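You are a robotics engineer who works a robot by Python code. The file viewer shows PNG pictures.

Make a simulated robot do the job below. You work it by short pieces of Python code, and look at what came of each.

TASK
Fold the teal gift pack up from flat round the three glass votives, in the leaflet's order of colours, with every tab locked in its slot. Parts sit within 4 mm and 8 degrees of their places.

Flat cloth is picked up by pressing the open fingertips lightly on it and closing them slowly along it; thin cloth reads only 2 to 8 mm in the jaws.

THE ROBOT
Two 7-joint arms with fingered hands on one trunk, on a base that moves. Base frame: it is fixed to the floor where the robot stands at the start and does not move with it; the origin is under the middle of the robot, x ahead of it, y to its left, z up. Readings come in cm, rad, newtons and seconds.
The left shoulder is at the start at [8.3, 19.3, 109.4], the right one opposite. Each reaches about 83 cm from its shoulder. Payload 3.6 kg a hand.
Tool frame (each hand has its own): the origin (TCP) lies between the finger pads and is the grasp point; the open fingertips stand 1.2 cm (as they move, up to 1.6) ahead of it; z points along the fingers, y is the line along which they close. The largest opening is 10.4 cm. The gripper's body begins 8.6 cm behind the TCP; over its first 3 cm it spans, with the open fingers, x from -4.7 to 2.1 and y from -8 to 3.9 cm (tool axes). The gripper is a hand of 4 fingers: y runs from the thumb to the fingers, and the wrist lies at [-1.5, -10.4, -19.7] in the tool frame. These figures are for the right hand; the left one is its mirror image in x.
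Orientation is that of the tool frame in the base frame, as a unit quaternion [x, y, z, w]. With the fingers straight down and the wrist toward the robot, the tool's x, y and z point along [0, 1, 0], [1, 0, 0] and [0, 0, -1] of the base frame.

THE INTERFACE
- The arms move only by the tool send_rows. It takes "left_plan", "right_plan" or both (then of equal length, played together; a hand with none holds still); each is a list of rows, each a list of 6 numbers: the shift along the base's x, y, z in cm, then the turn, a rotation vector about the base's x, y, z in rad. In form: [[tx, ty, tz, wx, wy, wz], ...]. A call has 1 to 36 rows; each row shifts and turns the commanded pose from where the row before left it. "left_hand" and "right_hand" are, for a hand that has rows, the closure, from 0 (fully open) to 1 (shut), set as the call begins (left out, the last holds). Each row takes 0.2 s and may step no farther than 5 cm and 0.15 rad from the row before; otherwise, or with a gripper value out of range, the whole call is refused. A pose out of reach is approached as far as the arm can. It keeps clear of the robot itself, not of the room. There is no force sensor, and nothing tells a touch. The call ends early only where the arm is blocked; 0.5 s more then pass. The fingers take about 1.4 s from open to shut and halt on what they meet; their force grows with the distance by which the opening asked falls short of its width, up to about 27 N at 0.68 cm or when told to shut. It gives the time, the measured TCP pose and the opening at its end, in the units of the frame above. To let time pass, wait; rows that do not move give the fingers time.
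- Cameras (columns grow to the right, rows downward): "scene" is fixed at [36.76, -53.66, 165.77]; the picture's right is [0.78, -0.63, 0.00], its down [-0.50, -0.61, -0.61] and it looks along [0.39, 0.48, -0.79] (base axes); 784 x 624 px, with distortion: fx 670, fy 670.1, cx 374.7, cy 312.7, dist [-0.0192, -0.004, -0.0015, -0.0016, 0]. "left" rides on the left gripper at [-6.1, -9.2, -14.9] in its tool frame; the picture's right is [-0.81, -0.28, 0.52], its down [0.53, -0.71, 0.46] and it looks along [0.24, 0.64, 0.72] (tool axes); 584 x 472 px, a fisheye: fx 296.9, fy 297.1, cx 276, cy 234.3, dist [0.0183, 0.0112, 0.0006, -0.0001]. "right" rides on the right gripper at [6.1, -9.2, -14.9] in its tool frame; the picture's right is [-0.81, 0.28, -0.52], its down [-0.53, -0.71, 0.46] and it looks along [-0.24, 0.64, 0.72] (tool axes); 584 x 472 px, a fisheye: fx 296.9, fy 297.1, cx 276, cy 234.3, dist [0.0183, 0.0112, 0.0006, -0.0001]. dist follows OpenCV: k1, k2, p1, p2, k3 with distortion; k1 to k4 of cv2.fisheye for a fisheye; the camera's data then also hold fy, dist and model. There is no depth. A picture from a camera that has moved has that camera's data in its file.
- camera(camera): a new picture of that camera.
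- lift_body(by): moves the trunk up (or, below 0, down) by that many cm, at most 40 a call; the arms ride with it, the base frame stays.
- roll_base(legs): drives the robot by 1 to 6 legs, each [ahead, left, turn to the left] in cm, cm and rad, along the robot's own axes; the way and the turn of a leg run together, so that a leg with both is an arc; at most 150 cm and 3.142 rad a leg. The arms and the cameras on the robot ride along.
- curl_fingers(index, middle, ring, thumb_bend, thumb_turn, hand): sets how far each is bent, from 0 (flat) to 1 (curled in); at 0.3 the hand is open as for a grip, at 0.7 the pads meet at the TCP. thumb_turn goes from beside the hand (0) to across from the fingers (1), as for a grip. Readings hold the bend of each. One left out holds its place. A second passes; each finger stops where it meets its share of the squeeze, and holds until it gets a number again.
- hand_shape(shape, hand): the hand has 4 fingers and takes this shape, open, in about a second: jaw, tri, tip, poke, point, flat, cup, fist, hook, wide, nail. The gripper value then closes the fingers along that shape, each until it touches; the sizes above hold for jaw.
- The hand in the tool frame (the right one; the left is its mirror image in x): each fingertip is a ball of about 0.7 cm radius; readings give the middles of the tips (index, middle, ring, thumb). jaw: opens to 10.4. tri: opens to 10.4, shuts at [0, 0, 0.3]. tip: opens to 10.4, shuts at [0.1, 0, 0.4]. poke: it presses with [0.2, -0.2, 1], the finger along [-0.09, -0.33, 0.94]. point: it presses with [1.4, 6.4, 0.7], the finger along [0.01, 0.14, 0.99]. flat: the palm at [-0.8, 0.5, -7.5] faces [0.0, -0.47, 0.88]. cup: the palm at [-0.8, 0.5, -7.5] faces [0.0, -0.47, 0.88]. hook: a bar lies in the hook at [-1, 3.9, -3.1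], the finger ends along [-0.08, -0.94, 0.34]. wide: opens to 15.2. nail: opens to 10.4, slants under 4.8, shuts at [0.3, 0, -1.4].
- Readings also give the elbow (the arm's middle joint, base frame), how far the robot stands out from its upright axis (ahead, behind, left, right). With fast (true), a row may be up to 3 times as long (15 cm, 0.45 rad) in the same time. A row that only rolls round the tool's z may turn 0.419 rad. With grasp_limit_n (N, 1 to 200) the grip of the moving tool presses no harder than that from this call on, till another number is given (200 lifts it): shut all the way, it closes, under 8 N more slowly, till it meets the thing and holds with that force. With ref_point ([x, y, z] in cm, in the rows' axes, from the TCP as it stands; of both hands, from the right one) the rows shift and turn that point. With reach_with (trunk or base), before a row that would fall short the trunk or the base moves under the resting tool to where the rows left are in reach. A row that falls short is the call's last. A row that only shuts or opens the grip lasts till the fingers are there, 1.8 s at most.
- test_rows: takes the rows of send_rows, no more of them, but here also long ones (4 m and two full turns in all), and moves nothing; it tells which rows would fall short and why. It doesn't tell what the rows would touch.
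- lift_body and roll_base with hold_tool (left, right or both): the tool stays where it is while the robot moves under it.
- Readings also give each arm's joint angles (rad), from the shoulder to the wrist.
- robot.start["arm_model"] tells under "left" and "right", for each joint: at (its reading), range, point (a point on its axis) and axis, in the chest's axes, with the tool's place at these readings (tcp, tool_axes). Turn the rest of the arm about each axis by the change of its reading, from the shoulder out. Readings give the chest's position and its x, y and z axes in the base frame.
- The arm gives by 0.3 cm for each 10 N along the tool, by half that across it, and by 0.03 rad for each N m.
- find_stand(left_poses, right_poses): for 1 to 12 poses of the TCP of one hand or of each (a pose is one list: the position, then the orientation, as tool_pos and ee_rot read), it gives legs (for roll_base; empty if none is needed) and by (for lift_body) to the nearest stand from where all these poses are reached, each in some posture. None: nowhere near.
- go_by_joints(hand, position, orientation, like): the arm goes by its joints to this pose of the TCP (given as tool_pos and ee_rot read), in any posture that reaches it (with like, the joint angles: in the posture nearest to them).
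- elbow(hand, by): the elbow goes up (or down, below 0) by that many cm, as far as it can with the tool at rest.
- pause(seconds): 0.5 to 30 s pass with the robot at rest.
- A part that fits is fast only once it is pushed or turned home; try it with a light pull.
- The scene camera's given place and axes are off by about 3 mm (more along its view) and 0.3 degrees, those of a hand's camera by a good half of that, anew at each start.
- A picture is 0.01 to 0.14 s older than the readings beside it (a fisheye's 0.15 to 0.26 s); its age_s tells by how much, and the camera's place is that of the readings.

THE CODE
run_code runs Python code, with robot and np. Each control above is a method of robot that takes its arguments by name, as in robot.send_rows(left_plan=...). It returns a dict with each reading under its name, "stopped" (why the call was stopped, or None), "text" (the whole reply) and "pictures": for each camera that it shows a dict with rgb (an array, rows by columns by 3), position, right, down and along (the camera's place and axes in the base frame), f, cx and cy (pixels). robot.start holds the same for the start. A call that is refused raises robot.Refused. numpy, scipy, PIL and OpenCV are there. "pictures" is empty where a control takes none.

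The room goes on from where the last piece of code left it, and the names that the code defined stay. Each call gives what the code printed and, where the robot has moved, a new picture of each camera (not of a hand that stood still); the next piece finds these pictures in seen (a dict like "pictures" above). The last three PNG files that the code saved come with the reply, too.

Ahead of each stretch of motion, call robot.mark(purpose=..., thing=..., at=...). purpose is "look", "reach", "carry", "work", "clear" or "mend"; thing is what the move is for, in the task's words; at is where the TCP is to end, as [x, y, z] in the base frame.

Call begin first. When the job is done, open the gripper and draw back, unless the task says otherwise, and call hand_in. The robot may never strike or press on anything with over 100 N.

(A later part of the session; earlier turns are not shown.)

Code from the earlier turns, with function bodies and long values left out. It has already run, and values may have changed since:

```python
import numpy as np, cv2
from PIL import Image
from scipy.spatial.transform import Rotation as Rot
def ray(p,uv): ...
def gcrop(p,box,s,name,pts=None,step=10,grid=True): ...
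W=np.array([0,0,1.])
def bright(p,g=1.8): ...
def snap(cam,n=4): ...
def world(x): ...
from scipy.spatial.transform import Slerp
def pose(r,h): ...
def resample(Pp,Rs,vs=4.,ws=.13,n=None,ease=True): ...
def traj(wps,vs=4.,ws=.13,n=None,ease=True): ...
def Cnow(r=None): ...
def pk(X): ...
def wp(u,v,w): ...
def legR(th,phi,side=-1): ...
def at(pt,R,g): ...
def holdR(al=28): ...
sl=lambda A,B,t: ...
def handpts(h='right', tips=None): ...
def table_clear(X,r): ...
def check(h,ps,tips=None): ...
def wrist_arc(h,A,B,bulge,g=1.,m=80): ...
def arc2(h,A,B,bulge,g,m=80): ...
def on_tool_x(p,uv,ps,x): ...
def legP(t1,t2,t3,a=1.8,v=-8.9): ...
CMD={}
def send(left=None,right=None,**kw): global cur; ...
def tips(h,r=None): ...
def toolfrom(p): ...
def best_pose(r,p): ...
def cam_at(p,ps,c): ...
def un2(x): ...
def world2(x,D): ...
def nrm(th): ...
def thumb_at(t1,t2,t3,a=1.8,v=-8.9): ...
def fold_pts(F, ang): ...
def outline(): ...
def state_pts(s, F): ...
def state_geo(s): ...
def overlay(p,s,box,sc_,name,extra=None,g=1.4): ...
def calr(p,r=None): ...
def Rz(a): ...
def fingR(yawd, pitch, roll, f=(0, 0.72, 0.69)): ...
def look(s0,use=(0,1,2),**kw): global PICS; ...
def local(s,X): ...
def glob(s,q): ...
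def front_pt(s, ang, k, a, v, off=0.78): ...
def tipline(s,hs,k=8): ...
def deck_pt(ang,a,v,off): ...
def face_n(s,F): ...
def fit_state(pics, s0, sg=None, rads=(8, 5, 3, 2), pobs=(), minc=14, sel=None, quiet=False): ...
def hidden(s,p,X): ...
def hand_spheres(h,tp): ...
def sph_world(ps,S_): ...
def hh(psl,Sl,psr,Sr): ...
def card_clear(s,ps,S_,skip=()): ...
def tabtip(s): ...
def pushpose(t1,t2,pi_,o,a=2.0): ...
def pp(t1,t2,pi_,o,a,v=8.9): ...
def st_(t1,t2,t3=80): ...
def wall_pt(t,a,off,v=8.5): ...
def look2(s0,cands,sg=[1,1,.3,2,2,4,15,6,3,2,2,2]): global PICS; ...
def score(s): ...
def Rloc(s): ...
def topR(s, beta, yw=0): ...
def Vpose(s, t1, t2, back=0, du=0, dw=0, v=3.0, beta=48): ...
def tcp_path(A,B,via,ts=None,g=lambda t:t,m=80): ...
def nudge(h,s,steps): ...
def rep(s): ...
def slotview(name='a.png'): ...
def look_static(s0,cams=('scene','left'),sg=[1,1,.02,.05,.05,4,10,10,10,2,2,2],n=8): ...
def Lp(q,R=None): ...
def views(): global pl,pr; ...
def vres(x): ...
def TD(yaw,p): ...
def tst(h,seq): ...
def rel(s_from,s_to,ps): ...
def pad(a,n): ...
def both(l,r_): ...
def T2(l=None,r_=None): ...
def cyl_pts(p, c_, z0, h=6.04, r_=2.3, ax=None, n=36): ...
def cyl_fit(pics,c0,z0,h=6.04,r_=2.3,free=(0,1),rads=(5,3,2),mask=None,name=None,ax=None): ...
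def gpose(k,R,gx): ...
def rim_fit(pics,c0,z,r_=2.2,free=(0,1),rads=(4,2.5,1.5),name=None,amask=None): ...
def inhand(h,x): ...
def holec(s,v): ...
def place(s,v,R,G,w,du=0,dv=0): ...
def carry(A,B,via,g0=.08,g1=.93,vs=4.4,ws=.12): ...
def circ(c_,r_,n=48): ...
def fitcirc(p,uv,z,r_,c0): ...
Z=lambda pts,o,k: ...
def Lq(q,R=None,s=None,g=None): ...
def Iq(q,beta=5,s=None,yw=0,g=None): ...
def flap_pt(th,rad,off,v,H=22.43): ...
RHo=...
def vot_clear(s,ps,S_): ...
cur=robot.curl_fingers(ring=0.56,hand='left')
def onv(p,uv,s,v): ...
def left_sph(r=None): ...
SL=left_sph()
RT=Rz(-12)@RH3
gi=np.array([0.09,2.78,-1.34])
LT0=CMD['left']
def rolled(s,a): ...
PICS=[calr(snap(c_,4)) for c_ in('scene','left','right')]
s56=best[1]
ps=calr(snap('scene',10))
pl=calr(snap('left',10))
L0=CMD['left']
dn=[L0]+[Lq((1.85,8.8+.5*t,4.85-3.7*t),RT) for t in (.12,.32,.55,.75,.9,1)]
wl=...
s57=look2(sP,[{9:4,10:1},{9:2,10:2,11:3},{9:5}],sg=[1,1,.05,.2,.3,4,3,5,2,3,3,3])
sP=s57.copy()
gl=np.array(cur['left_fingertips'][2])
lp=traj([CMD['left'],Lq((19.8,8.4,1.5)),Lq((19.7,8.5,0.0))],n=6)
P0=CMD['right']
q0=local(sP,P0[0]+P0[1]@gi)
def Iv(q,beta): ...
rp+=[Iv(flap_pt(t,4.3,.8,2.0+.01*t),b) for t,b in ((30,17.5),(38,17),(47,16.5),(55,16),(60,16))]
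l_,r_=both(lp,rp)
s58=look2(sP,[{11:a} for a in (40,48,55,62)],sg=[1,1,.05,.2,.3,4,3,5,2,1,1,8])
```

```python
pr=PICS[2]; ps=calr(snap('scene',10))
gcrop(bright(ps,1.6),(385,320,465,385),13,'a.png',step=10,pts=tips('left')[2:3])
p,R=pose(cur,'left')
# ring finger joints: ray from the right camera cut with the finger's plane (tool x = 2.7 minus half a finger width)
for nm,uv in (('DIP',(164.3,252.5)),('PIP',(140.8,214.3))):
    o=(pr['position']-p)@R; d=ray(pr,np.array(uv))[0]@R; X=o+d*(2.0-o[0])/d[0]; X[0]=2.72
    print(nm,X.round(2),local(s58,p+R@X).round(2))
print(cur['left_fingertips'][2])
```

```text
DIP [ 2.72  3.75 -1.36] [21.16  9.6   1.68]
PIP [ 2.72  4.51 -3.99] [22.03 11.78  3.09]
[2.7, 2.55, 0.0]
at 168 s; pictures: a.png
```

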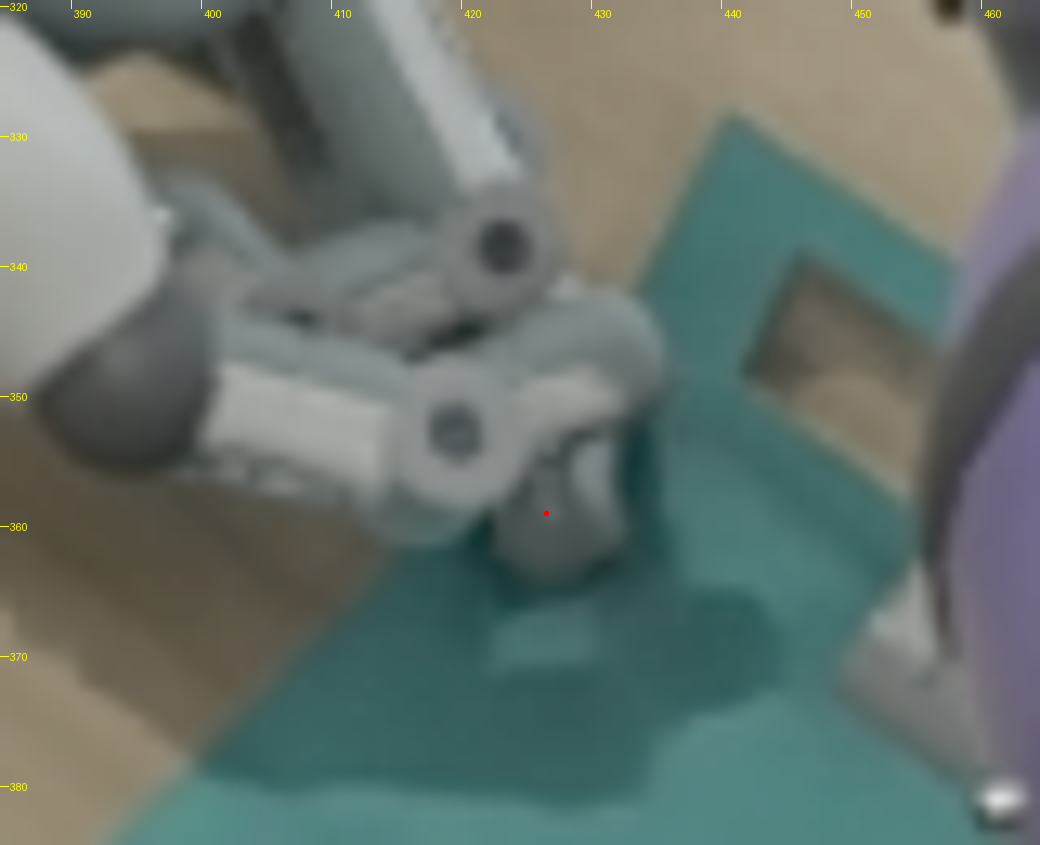

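```python
sP=s58.copy(); sP[2:5]=0; sP[9:11]=0
def left_sph2():
    S_=[tuple(a) for a in handpts('left')]+[(-3.5,-11,-17,1.2)]
    def ch(pts):
        pts=np.array(pts,float); return list(np.concatenate([np.linspace(a,b,4) for a,b in zip(pts[:-1],pts[1:])]))
    S_+=ch([(2.72,2.2,-7.5,.9),(2.72,4.5,-4.0,.9),(2.72,3.75,-1.36,.82),(2.7,2.55,0,.7)])
    for x in (-.65,1.0): S_+=ch([(x,2.2,-7.5,.9),(x,1.95,-3.3,.95),(x,-.5,-3.8,.85),(x,-.6,-5.8,.7)])
    S_+=ch([(-.3,-3,-10,1.7),(-1.2,-3.2,-4.6,1.3),(-1.8,-.45,-2.2,1.0),(-2.0,1.79,-1.98,.8)])
    return np.array(S_,float)
def right_sph_nail():
    S_=[tuple(a) for a in handpts('right')]+[(3.5,-11,-17,1.2)]
    def ch(pts):
        pts=np.array(pts,float); return list(np.concatenate([np.linspace(a,b,4) for a,b in zip(pts[:-1],pts[1:])]))
    S_+=ch([(.3,2.2,-7.5,.9),(.2,5,-4,.9),(.1,4.2,-2.2,.82),(.09,2.78,-1.34,.7)])
    for x in (-.9,-2.6): S_+=ch([(x,2.2,-7.5,.9),(x,2.4,-3.3,.95),(x,0,-3.3,.85),(x,-.4,-5,.7)])
    S_+=ch([(.3,-3,-10,1.7),(.2,-4.8,-5.2,1.3),(.1,-4.8,-1.9,1.1),(.1,-2.82,-1.48,.8)])
    return np.array(S_,float)
SL=left_sph2(); SRn=right_sph_nail()
def hh2(a,Sa,b,Sb):
    X,r1=sph_world(a,Sa); Y,r2=sph_world(b,Sb); D=np.linalg.norm(X[:,None]-Y[None],axis=2)-r1[:,None]-r2[None]; i=np.unravel_index(D.argmin(),D.shape); return round(float(D.min()),1),int(i[0]),int(i[1])
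L0=CMD['left']; c0=tips('left')[2]
def swv(a): return (c0+Rz(a)@(L0[0]-c0),Rz(a)@L0[1])
pa,Ra=pose(cur,'left')
def swa(a): return (c0+Rz(a)@(pa-c0),Rz(a)@Ra)
ths=(66,73,80,87,95,104,113,121,127,130); yws=(4,11,18,25,32,38,42,44,44,44)
rp=[CMD['right']]+[Iv(flap_pt(t,4.25,.75,2.6),16-(t-60)*.12) for t in ths]; lp=[L0]+[swv(a) for a in yws]
for t,a,q in zip(ths,yws,rp[1:]):
    s_=sP.copy(); s_[11]=t-6; X,rr=sph_world(swa(a),SL)
    s2=s_.copy(); 
    e=np.array([np.cos(np.radians(t-6)),0,np.sin(np.radians(t-6))]); Y=local(sP,X)-np.array([22.43,0,-.1]); al=Y@e; nn=Y@np.array([-e[2],0,e[0]])
    d=np.sqrt(np.maximum(np.maximum(-al,al-3.72),0)**2+np.maximum(np.abs(Y[:,1])-9.81,0)**2+nn**2)-.1-rr
    print(t,a,'flap',d.min().round(2),d.argmin(),'vot',vot_clear(sP,swa(a),SL),'hh',hh2(swa(a),SL,q,SRn))
T2(lp,rp)
```

```text
66 4 flap 1.12 16 vot 7.4 hh (3.1, 54, 52)
73 11 flap 1.14 16 vot 6.9 hh (2.8, 52, 52)
80 18 flap 1.17 16 vot 6.3 hh (2.5, 52, 52)
87 25 flap 1.19 16 vot 4.6 hh (2.2, 52, 54)
95 32 flap 1.17 16 vot 3.0 hh (2.0, 51, 52)
104 38 flap 1.05 16 vot 1.6 hh (1.6, 50, 51)
113 42 flap 0.82 16 vot 0.8 hh (1.1, 48, 51)
121 44 flap 0.54 16 vot 0.4 hh (0.9, 48, 51)
127 44 flap 0.27 16 vot 0.4 hh (1.0, 48, 50)
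130 44 flap 0.13 16 vot 0.4 hh (1.1, 48, 50)
every row is in reach
at 168 s; pictures: scene
```

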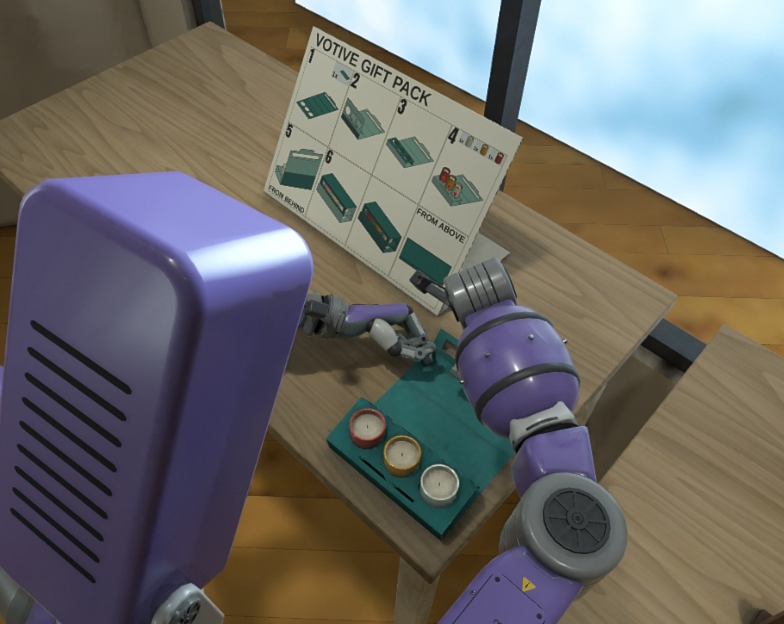

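```python
ax0=np.cross(W,Ra[:,2]); ax0/=np.linalg.norm(ax0)
def Rsw(a): return Rz(a)@Rot.from_rotvec(ax0*np.radians(5*a/44)).as_matrix()
print((Rsw(44)@Ra)[:,2],Ra[:,2])
def swv(a): return (c0+Rsw(a)@(L0[0]-c0),Rsw(a)@L0[1])
def swa(a): return (c0+Rsw(a)@(pa-c0),Rsw(a)@Ra)
def flapclear(ps_,t):
    X,rr=sph_world(ps_,SL); e=np.array([np.cos(np.radians(t)),0,np.sin(np.radians(t))]); Y=local(sP,X)-np.array([22.43,0,-.1]); al=Y@e; nn=Y@np.array([-e[2],0,e[0]])
    d=np.sqrt(np.maximum(np.maximum(-al,al-3.72),0)**2+np.maximum(np.abs(Y[:,1])-9.81,0)**2+nn**2)-.1-rr; return d.min().round(2)
q=Iv(flap_pt(130,4.25,.75,2.2),9); print(flapclear(swa(44),124),vot_clear(sP,swa(44),SL),hh2(swa(44),SL,q,SRn))
ths=(65,71,77,84,91,98,103,105); yws=(4,11,18,25,32,38,42,44)
rp=[CMD['right']]+[Iv(flap_pt(t,4.25,.75,2.4),16-(t-60)*.1) for t in ths]; lp=[L0]+[swv(a) for a in yws]
robot.mark(purpose='work',thing='window flap: fold it past upright',at=list(map(float,rp[-1][0])))
r=send(left=lp,right=rp)
s59=look2(sP,[{11:a} for a in (85,92,99,105)],sg=[1,1,.05,.2,.3,4,3,5,2,1,1,8])
print(local(s59,tips('right'))[[0,3]].round(2),local(s59,tips('left'))[2].round(2))
overlay(PICS[2],s59,(120,130,400,410),3.6,'a.png')
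```

```text
[ 0.619 -0.51  -0.598] [ 0.096 -0.845 -0.526]
0.03 1.0 (0.9, 2, 2)
left pk [13.28  4.34  2.93] err [-0.01  0.01  0.64] [ 0.006 -0.015  0.   ] q [ 0.82  0.29 -0.43  2.13 -0.1  -1.24  1.64] w 3.3
right pk [13.64  1.    3.54] err [ 0.03 -0.14  0.1 ] [-0.001  0.002 -0.   ] q [ 2.07  0.21 -1.54  1.41 -2.06  1.41 -1.92] w 4.13
stopped None t 169.7
score 200 pos [-5.06 -1.95  0.01] rot [ 0.1 -0.2  2.4] H [ 81.6  80.6  81.7  -0.2   0.  107.3]
[[21.86  2.15  4.33]
 [16.29  2.32  5.46]] [19.46  8.43  0.72]
at 170 s; pictures: scene, right, left, a.png
```

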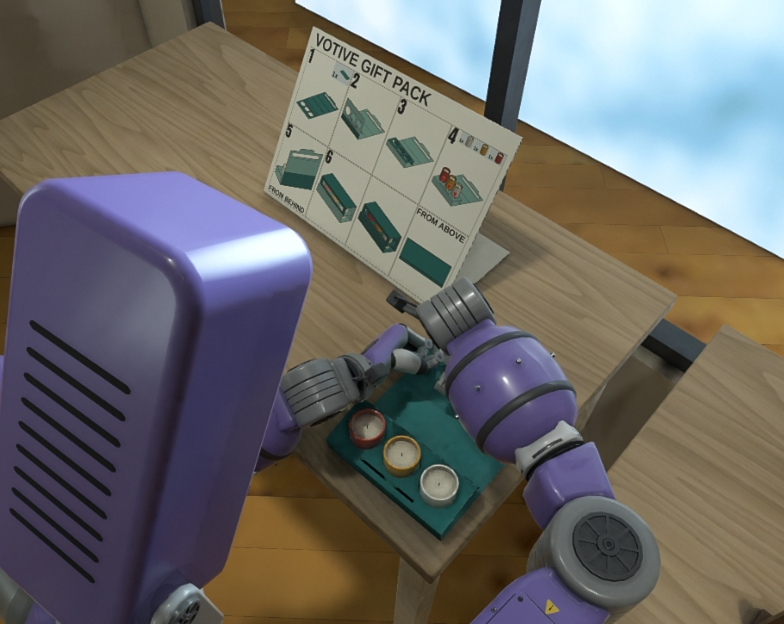

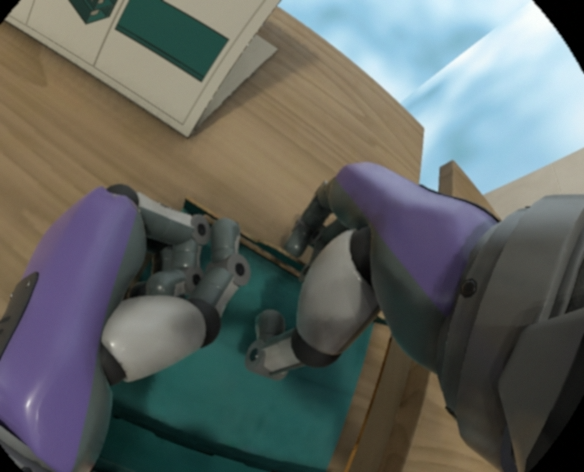

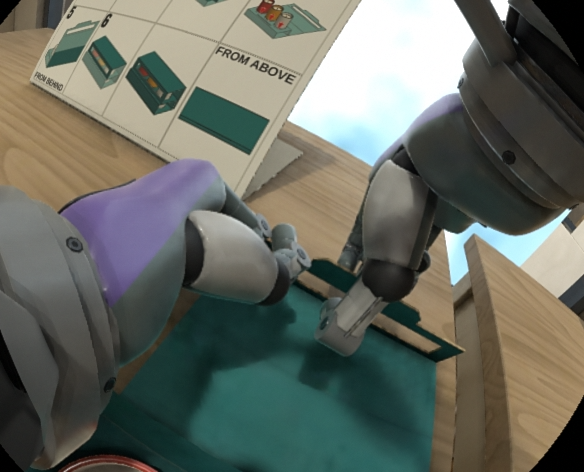

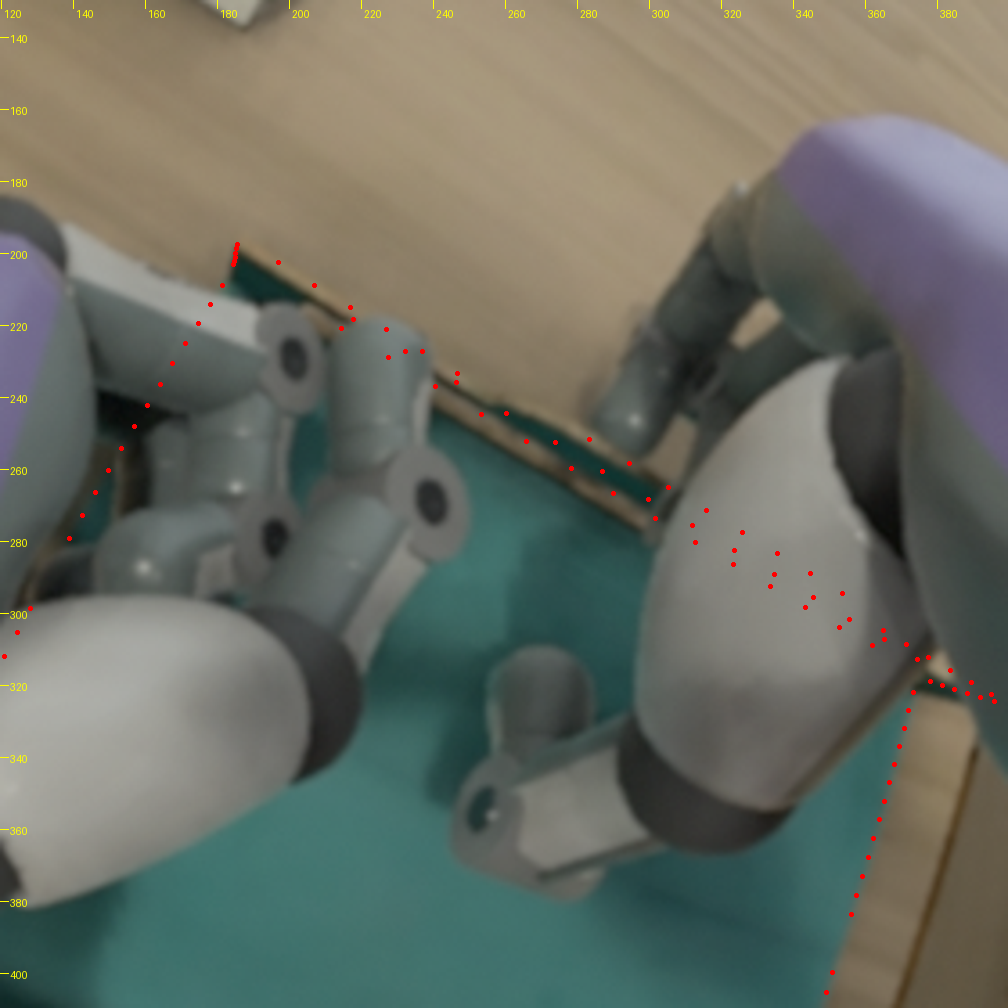

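```python
sP=s59.copy(); sP[2:5]=0; sP[9:11]=0; sP[0]=-5.15; sP[6:8]=[86,76.5]
print(local(sP,CMD['right'][0]+CMD['right'][1]@gi))
rp=[CMD['right']]+[Iv(flap_pt(t,4.3,.75,2.2),11) for t in (111,116,121,124,125)]
T2(None,rp)
robot.mark(purpose='work',thing='window flap: overbend its crease',at=list(map(float,rp[-1][0])))
r=send(right=rp)
s60=look2(sP,[{11:a} for a in (112,118,124,130)],sg=[1,1,.05,.2,.3,4,3,5,2,1,1,8])
print(local(s60,tips('right'))[[0,3]].round(2),local(s60,tips('left'))[2].round(2))
overlay(PICS[1],s60,(200,180,490,400),3.8,'a.png')
```

```text
[21.871  2.304  4.199]
every row is in reach
left pk [13.3   4.37  2.97] err [0.02 0.04 0.68] [ 0.007 -0.017  0.001] q [ 0.83  0.29 -0.43  2.13 -0.09 -1.24  1.64] w 3.3
right pk [12.28  0.75  3.27] err [-0.05 -0.21  0.2 ] [-0.001 -0.003 -0.003] q [ 2.07  0.24 -1.55  1.5  -2.08  1.42 -1.87] w 4.14
stopped None t 171.2
score 151 pos [-5.15 -1.95  0.02] rot [-0.1 -0.2  2. ] H [ 83.   79.   82.8   0.   -2.9 125.2]
[[20.49  2.17  3.95]
 [14.97  2.21  5.15]] [19.53  8.6   0.78]
at 171 s; pictures: scene, right, a.png
```

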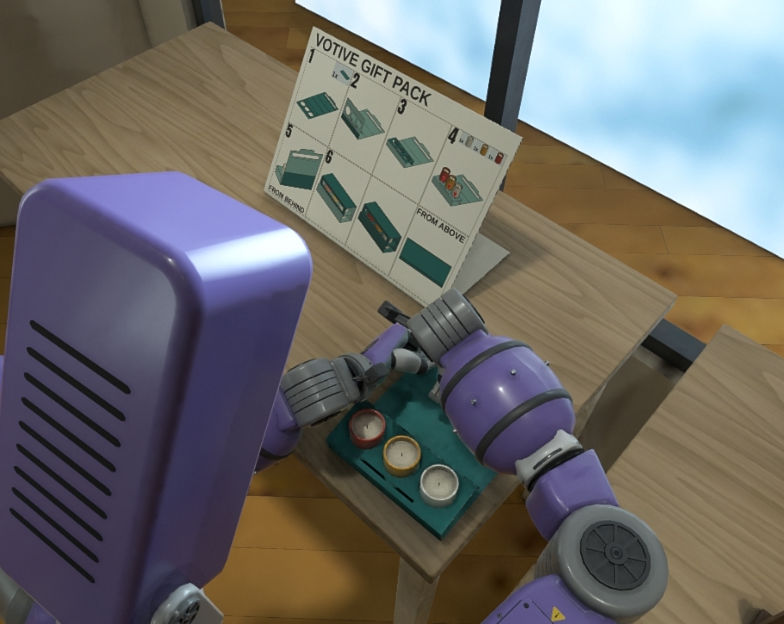

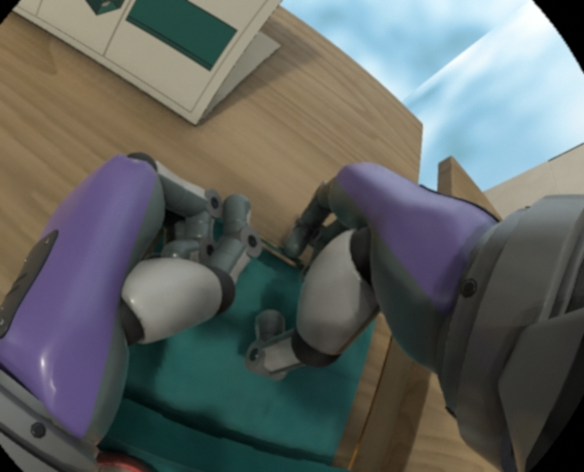

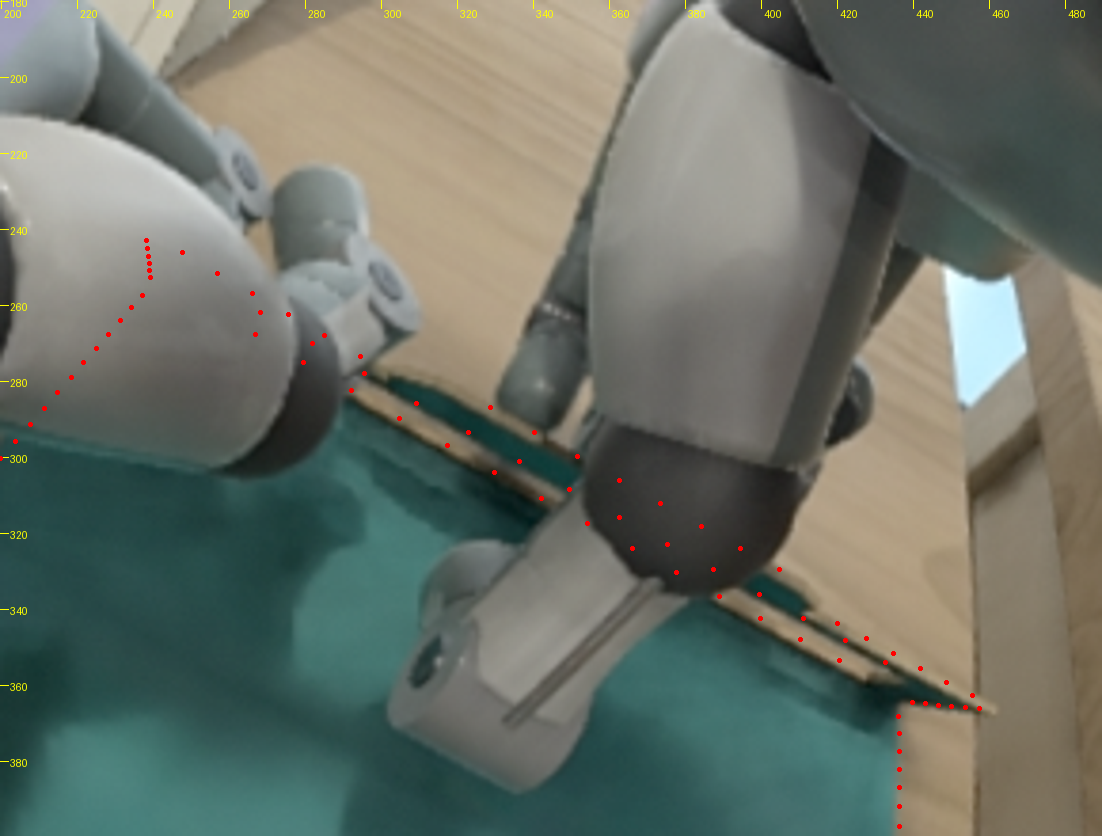

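```python
sP=np.array([-5.15,-1.95,0,0,0,2.2,85,77.5,75,0,0,87.])
def chn(pts,n=4):
    pts=np.array(pts,float); return list(np.concatenate([np.linspace(a,b,n) for a,b in zip(pts[:-1],pts[1:])]))
def point_sph():
    S_=[tuple(a) for a in handpts('left')]+[(-3.5,-11,-17,1.2)]
    for x in (1.0,2.6): S_+=chn([(x,2.2,-7.5,.9),(x,2.3,-3.3,.95),(x,-.3,-3.5,.85),(x,-.6,-5.6,.7)])
    S_+=chn([(-.3,-3,-10,1.7),(-1.2,-3.2,-4.6,1.3),(-1.8,-.45,-2.2,1.0),(-2.0,1.79,-1.98,.8)])
    S_+=chn([(-.8,2.5,-7.5,.95),(-1.3,5.7,-4,.95),(-1.4,6.2,-1.7,.82),(-1.4,6.3,0,.7)])
    return np.array(S_,float)
def jaw_sph(w):
    y=w/2+.72; S_=[tuple(a) for a in handpts('right')]+[(3.5,-11,-17,1.2)]
    for x,z in ((.6,.35),(-1.1,.4),(-2.8,0)): S_+=chn([(x,2.2,-7.5,.9),(x,2.6+y*.62,-3.9,.95),(x,1.0+y*.9,-1.4,.82),(x,y,z,.7)])
    S_+=chn([(.3,-3,-10,1.7),(.1,-3.3-y*.3,-5,1.3),(0,-1.6-y*.78,-1.9,1.0),(0,-y,.3,.78)])
    return np.array(S_,float)
SP=point_sph(); gp=np.array([-1.4,6.3,0.])
def RPt(s,yaw=-62,pit=20): return Rloc(s)@TD(yaw,pit)
def Pq(q,s=None,yaw=-62,pit=20): s=sP if s is None else s; return at(glob(s,q),RPt(s,yaw,pit),gp)
def tclear(ps_,S_):
    X,rr=sph_world(ps_,S_); c_=table_clear(X,rr); return c_
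hold=Pq((12.6,8.95,.7))
print('table',np.sort(tclear(hold,SP)[:-4])[:3].round(1),'vot',vot_clear(sP,hold,SP))
for h5 in (0,40,70,90,105):
    s_=sP.copy(); s_[10]=h5; print(h5,card_clear(s_,hold,SP,skip=range(len(SP)-4,len(SP))))
def Gq(h5,pit,v=2.5,rho=3.9,h6=87,s=None):
    s=sP if s is None else s; s_=s.copy(); s_[10]=h5; s_[11]=h6
    X=state_pts(s_,np.array([[22.43+rho,v]]))[0]-.1*W; return at(X,topR(s,-pit),[0,0,.35])
SJ0=jaw_sph(.2)
arc=[Gq(h,p_) for h,p_ in ((0,-3),(15,8),(30,20),(45,32),(60,43),(68,48))]
for q in arc: print(vot_clear(sP,q,SJ0),hh2(hold,SP,q,SJ0))
L0=CMD['left']; P0=CMD['right']
Lh=Pq((12.6,9.6,4.2))
lp=traj([L0,(L0[0]+np.array([-.3,.3,2.2]),L0[1]),(glob(sP,(15.5,11,7.5)),Slerp([0,1],Rot.from_matrix([L0[1],Lh[1]]))(.4).as_matrix()),Lh],vs=2.5,ws=.135)
rp=[P0]+[Iv(flap_pt(t,4.3,.75,2.2),10) for t in (117,105,92,80)]
Ph=(Gq(0,-3)[0]+np.array([0,0,3.3]),Gq(0,-3)[1])
rp+=traj([rp[-1],(rp[-1][0]+np.array([1,0,2]),rp[-1][1]),Ph],vs=1.6)[1:]
l_,r_=both([L0]*3+lp,rp); print(len(l_))
print([ (vot_clear(sP,a,SL),card_clear(sP,a,SL)[0],hh2(a,SL,b,SRn)[0]) for a,b in zip(l_,r_)])
T2(l_+[hold]*6,r_+arc)
```

```text
table [-0.4 -0.4 -0.1] vot 5.9
0 (1.4, 52)
40 (1.4, 52)
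70 (1.4, 52)
90 (1.4, 52)
105 (1.3, 51)
12.4 (9.7, 52, 52)
10.6 (9.1, 51, 51)
8.5 (8.4, 48, 51)
6.2 (7.7, 48, 51)
3.9 (7.2, 48, 52)
2.7 (7.1, 50, 54)
21
[(0.5, -0.6, 1.1), (0.5, -0.6, 1.0), (0.5, -0.6, 1.0), (0.5, -0.6, 1.1), (1.7, 0.8, 1.3), (3.6, 2.4, 2.1), (5.1, 2.8, 3.0), (6.6, 3.4, 4.1), (6.7, 4.1, 5.0), (7.0, 4.8, 5.6), (7.2, 5.5, 6.1), (7.4, 6.0, 6.7), (7.7, 6.1, 7.2), (7.8, 6.1, 7.6), (7.8, 6.0, 7.9), (7.6, 5.6, 8.4), (7.4, 5.2, 9.1), (7.2, 4.9, 9.9), (6.8, 4.2, 10.3), (6.6, 3.7, 10.3), (6.5, 3.5, 10.3)]
every row is in reach
at 171 s; pictures: scene
```

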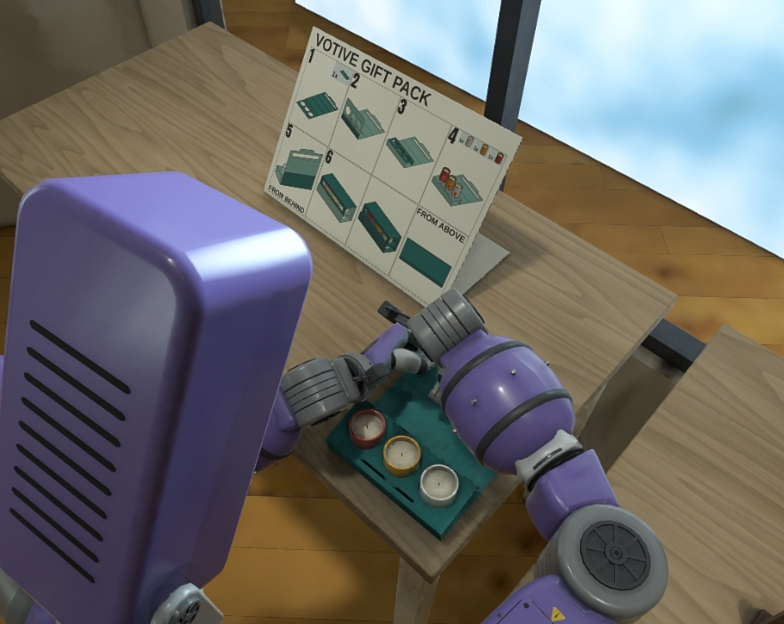

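```python
Lh=Pq((12.6,9.4,4.0),pit=11)
lp=traj([L0,(L0[0]+np.array([-.3,.3,2.2]),L0[1]),(glob(sP,(15.3,11.5,6.5)),Slerp([0,1],Rot.from_matrix([L0[1],Lh[1]]))(.4).as_matrix()),Lh],vs=2.5,ws=.14)
l_,r_=both([L0]*3+lp,rp); T2(l_,r_); print(len(l_),[card_clear(sP,a,SL)[0] for a in l_])
robot.mark(purpose='reach',thing='back wall (left index holds it) and the flap tab (right hand)',at=list(map(float,Lh[0])))
r=send(left=l_,right=r_)
cur=robot.hand_shape(shape='point',hand='left'); print(cur['left_bend'],cur['left_fingertips'])
cur=robot.hand_shape(shape='jaw',hand='right'); print(cur['right_bend'],cur['right_fingertips'],cur['t'])
s61=look2(sP,[{11:a} for a in (78,85,92)],sg=[1,1,.05,.2,.3,4,3,5,8,2,2,8])
print(local(s61,tips('left')).round(2))
overlay(PICS[1],s61,(60,60,560,460),2.4,'a.png')
```

```text
every row is in reach
21 [-0.6, -0.6, -0.6, -0.6, 0.8, 2.3, 2.8, 3.3, 4.1, 4.8, 5.5, 5.8, 6.0, 6.0, 5.8, 5.5, 5.2, 4.9, 4.2, 3.7, 3.5]
left pk [ 5.32 13.83  2.86] err [ 0.14 -0.14  0.06] [-0.001 -0.005  0.001] q [ 1.21  1.05 -0.63  1.96  1.55 -1.01 -0.45] w 3.3
right pk [17.63  1.08  7.43] err [ 0.24 -0.34 -0.01] [-0.003 -0.    -0.003] q [ 2.14  0.2  -1.54  1.39 -2.14  1.36 -1.94] w 4.14
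stopped None t 175.5
[0.26, 0.99, 0.98, 1.0, 0.63] [[-1.38, 6.67, -0.09], [0.93, -0.67, -5.51], [2.52, -1.05, -6.02], [-1.76, 3.26, -2.7]]
[0.31, 0.36, 0.36, 0.29, 0.97] [[0.42, 5.82, 0.25], [-1.06, 5.19, 0.41], [-2.77, 5.08, 0.22], [0.14, -5.93, 0.17]] 178.0
score 326 pos [-5.32 -1.95 -0.05] rot [-0.2  0.   2.1] H [87.2 75.5 85.1  0.5 -0.2 81.6]
[[12.82  9.38  4.14]
 [11.27 17.4   8.38]
 [12.29 18.44  8.83]
 [10.79 12.37  6.16]]
at 178 s; pictures: scene, right, left, a.png
```

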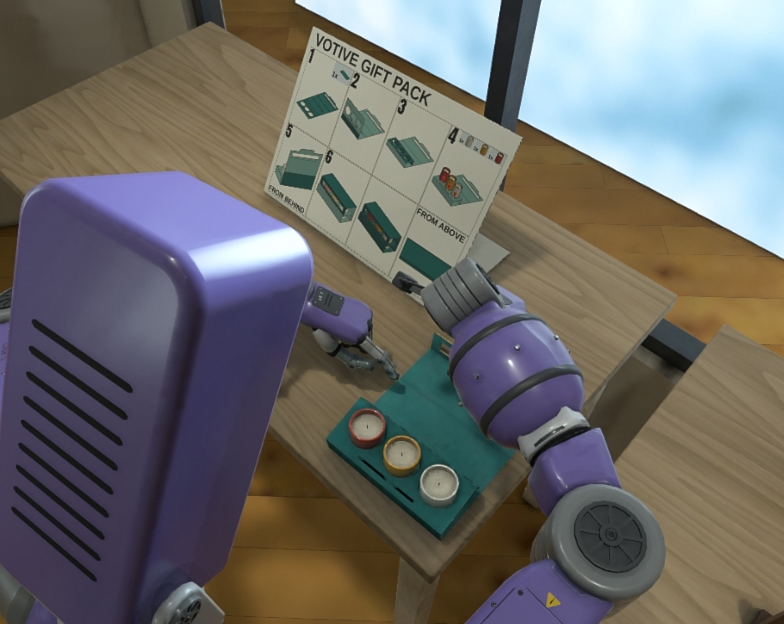

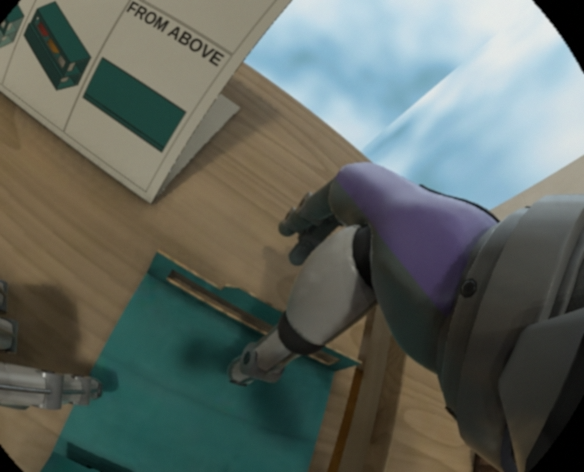

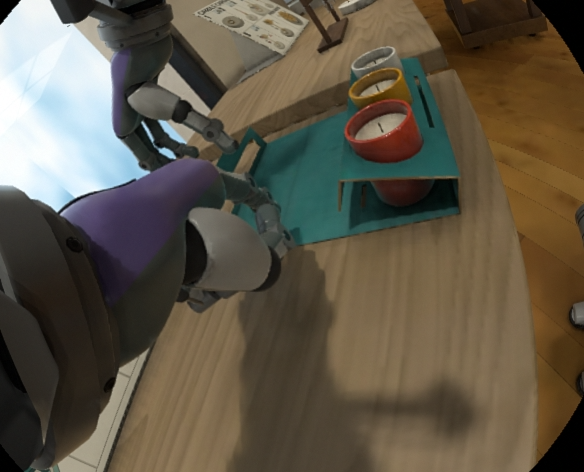

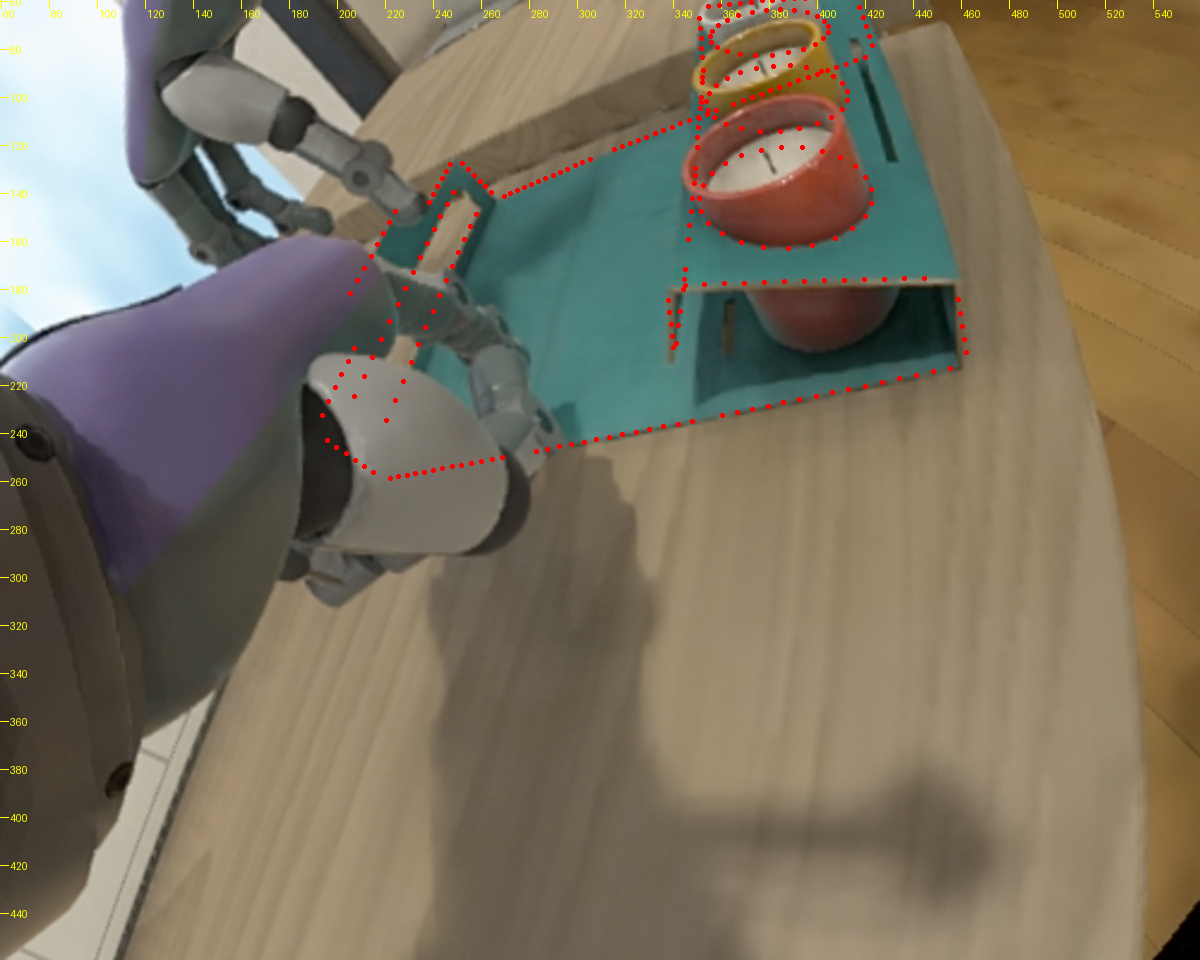

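```python
sP=s61.copy(); sP[2:5]=0; sP[9:11]=0; sP[0]=-5.25; sP[6:9]=[86.5,76,83]; sP[11]=82
gp=np.array(cur['left_fingertips'][0])
lp=traj([CMD['left'],Pq((12.5,8.9,1.3),pit=10),Pq((12.5,8.9,.05),pit=10)],n=7)
G0=Gq(0,-8,v=2.8,h6=82)
rp=traj([CMD['right'],G0],n=6)
l_,r_=both(lp,rp); T2(l_,r_)
robot.mark(purpose='reach',thing='back wall (hold) and flap tab (pinch)',at=list(map(float,G0[0])))
r=send(left=l_,right=r_,right_hand=0.62)
print(r['left_fingertips'][0],local(sP,tips('left')).round(2)[[0,3]],local(sP,tips('right')).round(2))
s62=look(sP,sg=[1,1,.05,.2,.3,4,3,5,8,2,2,8])
print(local(s62,state_pts(s62,np.array([[22.43+3.9,2.8]]))))
```

```text
every row is in reach
left pk [ 5.07 13.23 -0.6 ] err [-0.01 -0.13  0.4 ] [-0.015 -0.008  0.002] q [ 1.15  1.02 -0.65  1.93  1.5  -0.96 -0.48] w 0.0
right pk [17.71  1.47  4.09] err [ 0.05 -0.22 -0.02] [-0.003 -0.001 -0.   ] q [ 2.09  0.15 -1.55  1.26 -2.09  1.33 -2.01] w 3.91
stopped None t 179.9
[-1.42, 6.36, -0.11] [[12.55  8.64  0.72]
 [10.47 11.79  2.59]] [[25.68  3.17  3.33]
 [25.74  1.46  3.34]
 [25.89 -0.2   3.71]
 [20.34  2.64  4.18]]
[137, 108, 79] med 0.2 pos [-5.36 -1.98  0.06] rot [-0.1 -0.2  2.2] H [87.5 75.7 76.3  0.1 -0.5 83.2]
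[[22.925  2.8    3.814]]
at 180 s; pictures: scene, right, left
```

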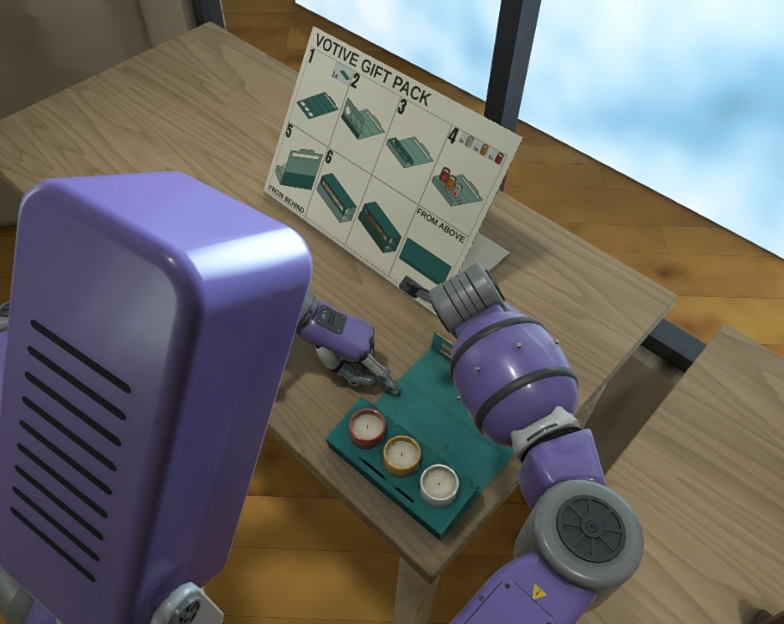

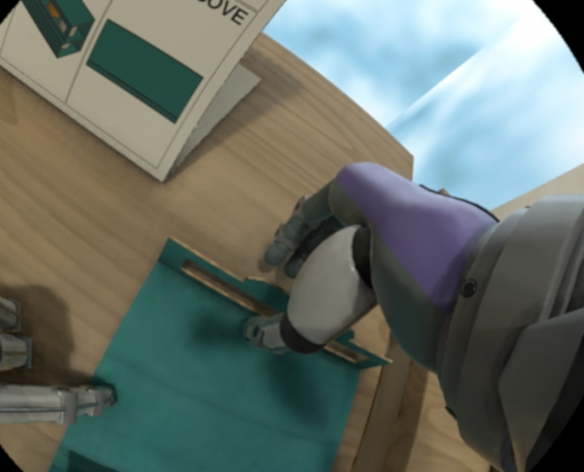

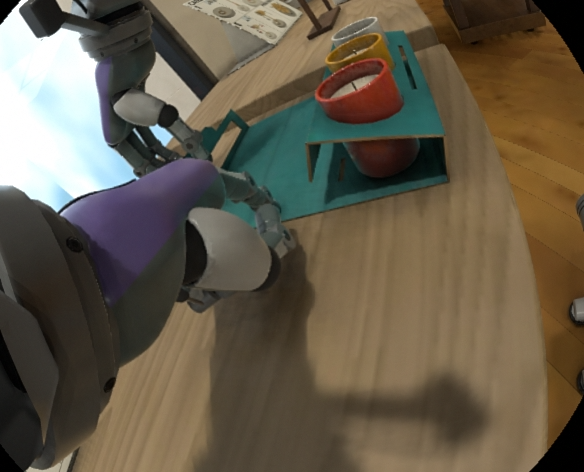

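```python
PICS=[calr(snap(c_,3)) for c_ in('scene','left','right')]
for p,n in zip(PICS,('a','b','c')):
    im=Image.fromarray(bright(p,1.3)['rgb']); im=im.resize((int(im.width*1.5),int(im.height*1.5)),Image.BICUBIC); im.save(n+'.png')
print(cur['text'])
print(local(sP,tips('right')).round(2), local(sP,tips('left')).round(2))
print(local(sP,G0[0]))
```

```text
t: 179.9
left_tool_pos: [68.42, -11.12, 81.45]
left_ee_rot: [0.943, 0.318, 0.029, 0.091]
left_gripper_width: 0.0
left_shape: point
left_bend: [0.28, 1.0, 1.0, 1.0, 0.87]
left_fingertips: [[-1.42, 6.36, -0.11], [1.03, -0.67, -5.64], [2.43, -1.01, -6.16], [-1.77, 3.03, -2.66]]
left_joint angles: [1.148, 1.025, -0.654, 1.934, 1.503, -0.955, -0.482]
left_elbow: [35.13, 13.32, 95.77]
right_tool_pos: [82.41, -21.24, 86.14]
right_ee_rot: [0.647, 0.759, -0.054, -0.044]
right_gripper_width: 3.91
right_shape: jaw
right_bend: [0.55, 0.55, 0.54, 0.55, 1.0]
right_fingertips: [[0.59, 2.69, 0.39], [-1.12, 2.75, 0.38], [-2.78, 2.85, -0.01], [0.06, -2.71, 0.29]]
right_joint angles: [2.086, 0.152, -1.552, 1.26, -2.087, 1.332, -2.012]
right_elbow: [62.84, -50.01, 107.53]
left joints allow a turn about the tool's z of: [2.269, -2.793]
right joints allow a turn about the tool's z of: [1.047, -0.698]
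trunk travel left (down, up): [-32.5, 21.1]
robot x, y, heading: [21.21, -33.81, 0.127]
stands out: [69.2, 28.0, 52.8, 27.4]
chest position: [27.56, -33.11, 110.51]
chest axes: [[0.8324, 0.1037, -0.5444], [-0.1236, 0.9923, 0.0], [0.5403, 0.0673, 0.8388]]
[[25.68  3.17  3.33]
 [25.74  1.46  3.34]
 [25.89 -0.2   3.71]
 [20.34  2.64  4.18]] [[12.55  8.64  0.72]
 [10.97 16.81  4.81]
 [12.   17.86  5.25]
 [10.47 11.79  2.59]]
[23.021  2.8    4.109]
at 180 s; pictures: a.png, b.png, c.png
```

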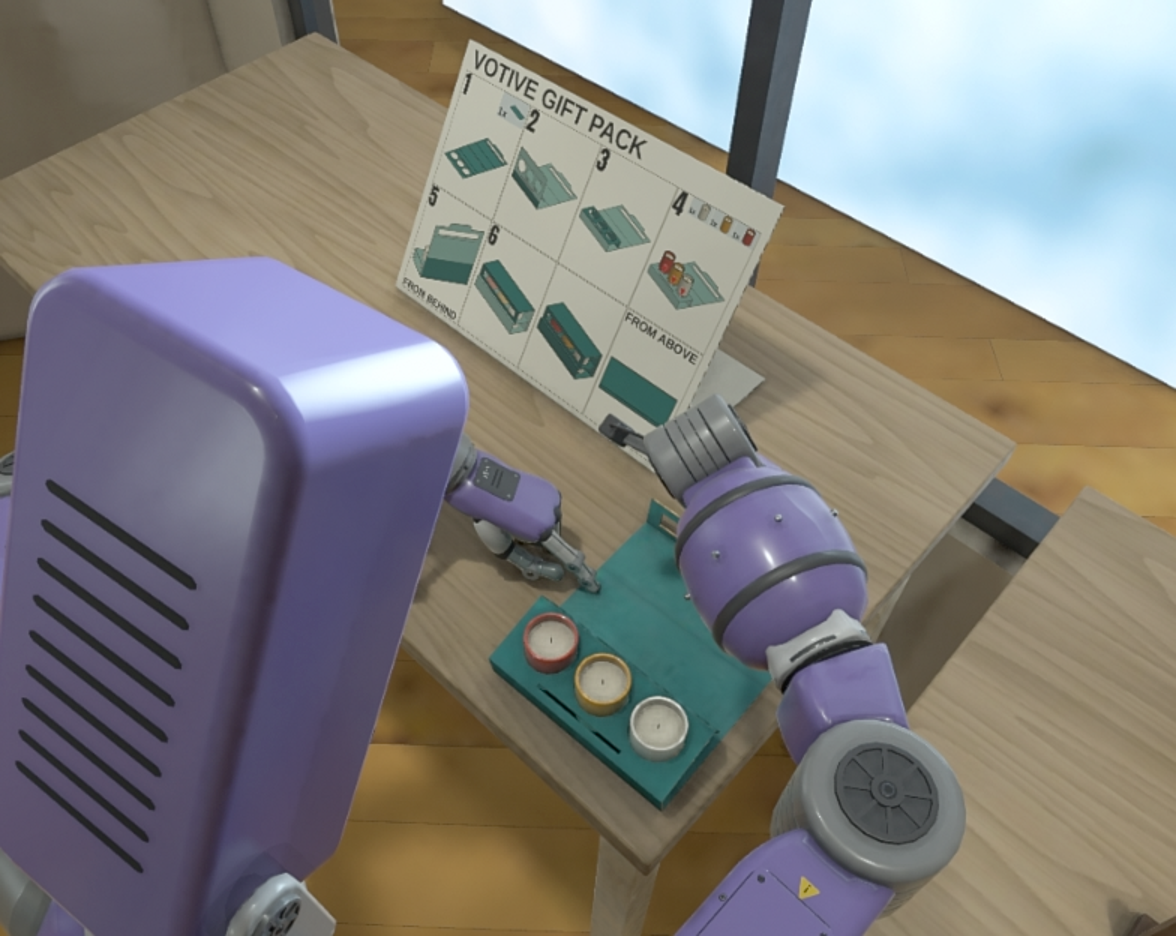

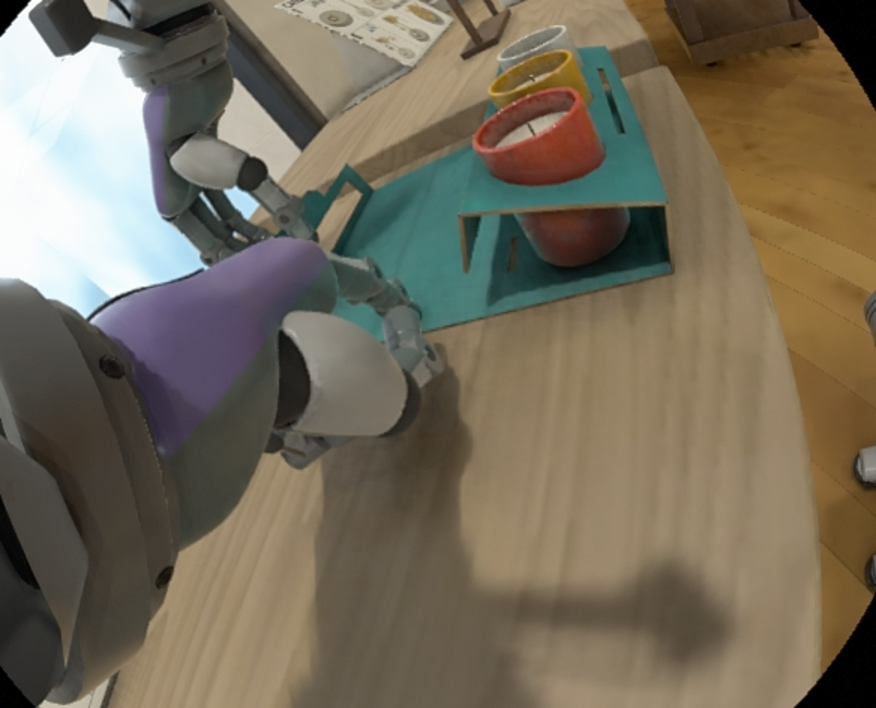

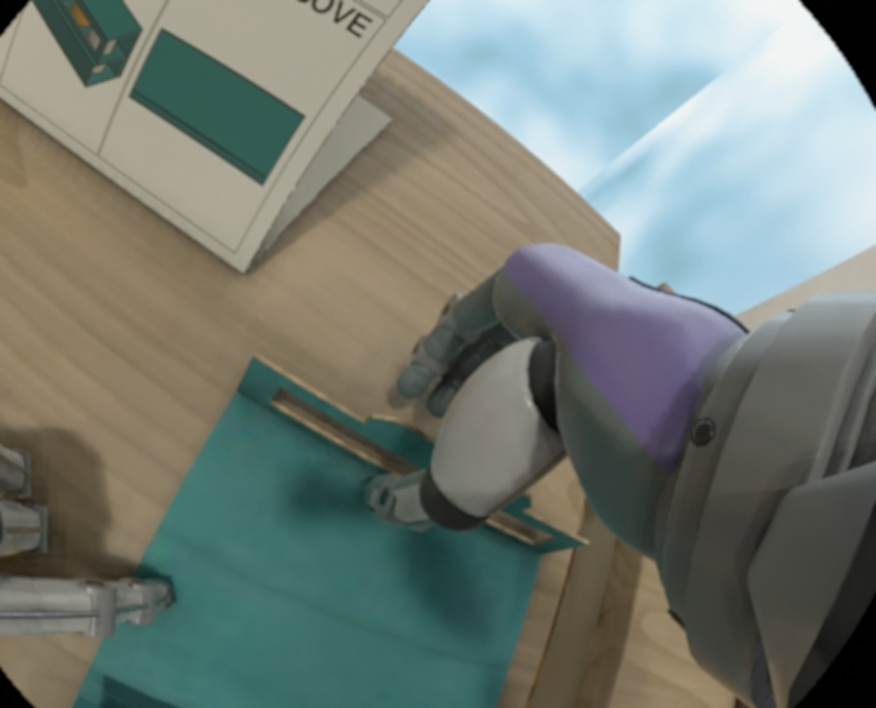

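```python
hs=np.linspace(0,67,15)
def pitf(h): return -8+h*(58/67)
Gs=[Gq(h,pitf(h),v=2.8,h6=82) for h in hs]
Sj=jaw_sph(.2)
for h,g in zip(hs[::2],Gs[::2]):
    s_=sP.copy(); s_[10]=h
    print(round(h),local(sP,g[0]).round(2),'vot',vot_clear(s_,g,Sj),'hh',hh2(g,Sj,CMD['left'],SP))
T2(None,Gs)
robot.mark(purpose='reach',thing='flap of the gift pack',at=G0[0].round(1).tolist())
r=send(right=[G0,G0],right_hand=1.0,grasp_limit_n=10)
print(local(sP,tips('right')).round(2))
```

```text
0 [23.02  2.8   4.11] vot 13.3 hh (9.8, 51, 48)
10 [22.22  2.8   5.34] vot 12.1 hh (9.2, 51, 48)
19 [21.23  2.8   6.43] vot 10.7 hh (8.6, 51, 48)
29 [20.06  2.8   7.34] vot 9.3 hh (8.0, 51, 48)
38 [18.77  2.8   8.04] vot 7.8 hh (7.5, 51, 48)
48 [17.37  2.8   8.52] vot 6.3 hh (7.1, 52, 48)
57 [15.92  2.8   8.76] vot 4.7 hh (6.7, 52, 48)
67 [14.44  2.8   8.75] vot 3.0 hh (6.4, 52, 48)
every row is in reach
left pk [ 5.1  13.25 -0.57] err [ 0.03 -0.11  0.43] [-0.011 -0.008 -0.   ] q [ 1.15  1.02 -0.66  1.94  1.5  -0.96 -0.48] w 0.0
right pk [17.72  1.47  4.13] err [ 0.06 -0.22  0.02] [-0.005  0.001 -0.   ] q [ 2.09  0.15 -1.55  1.26 -2.09  1.33 -2.02] w 0.01
stopped None t 181.8
[[23.29  3.17  3.71]
 [23.55  1.42  3.77]
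 [23.45 -0.16  3.99]
 [22.13  2.58  3.94]]
at 182 s; pictures: scene, right
```

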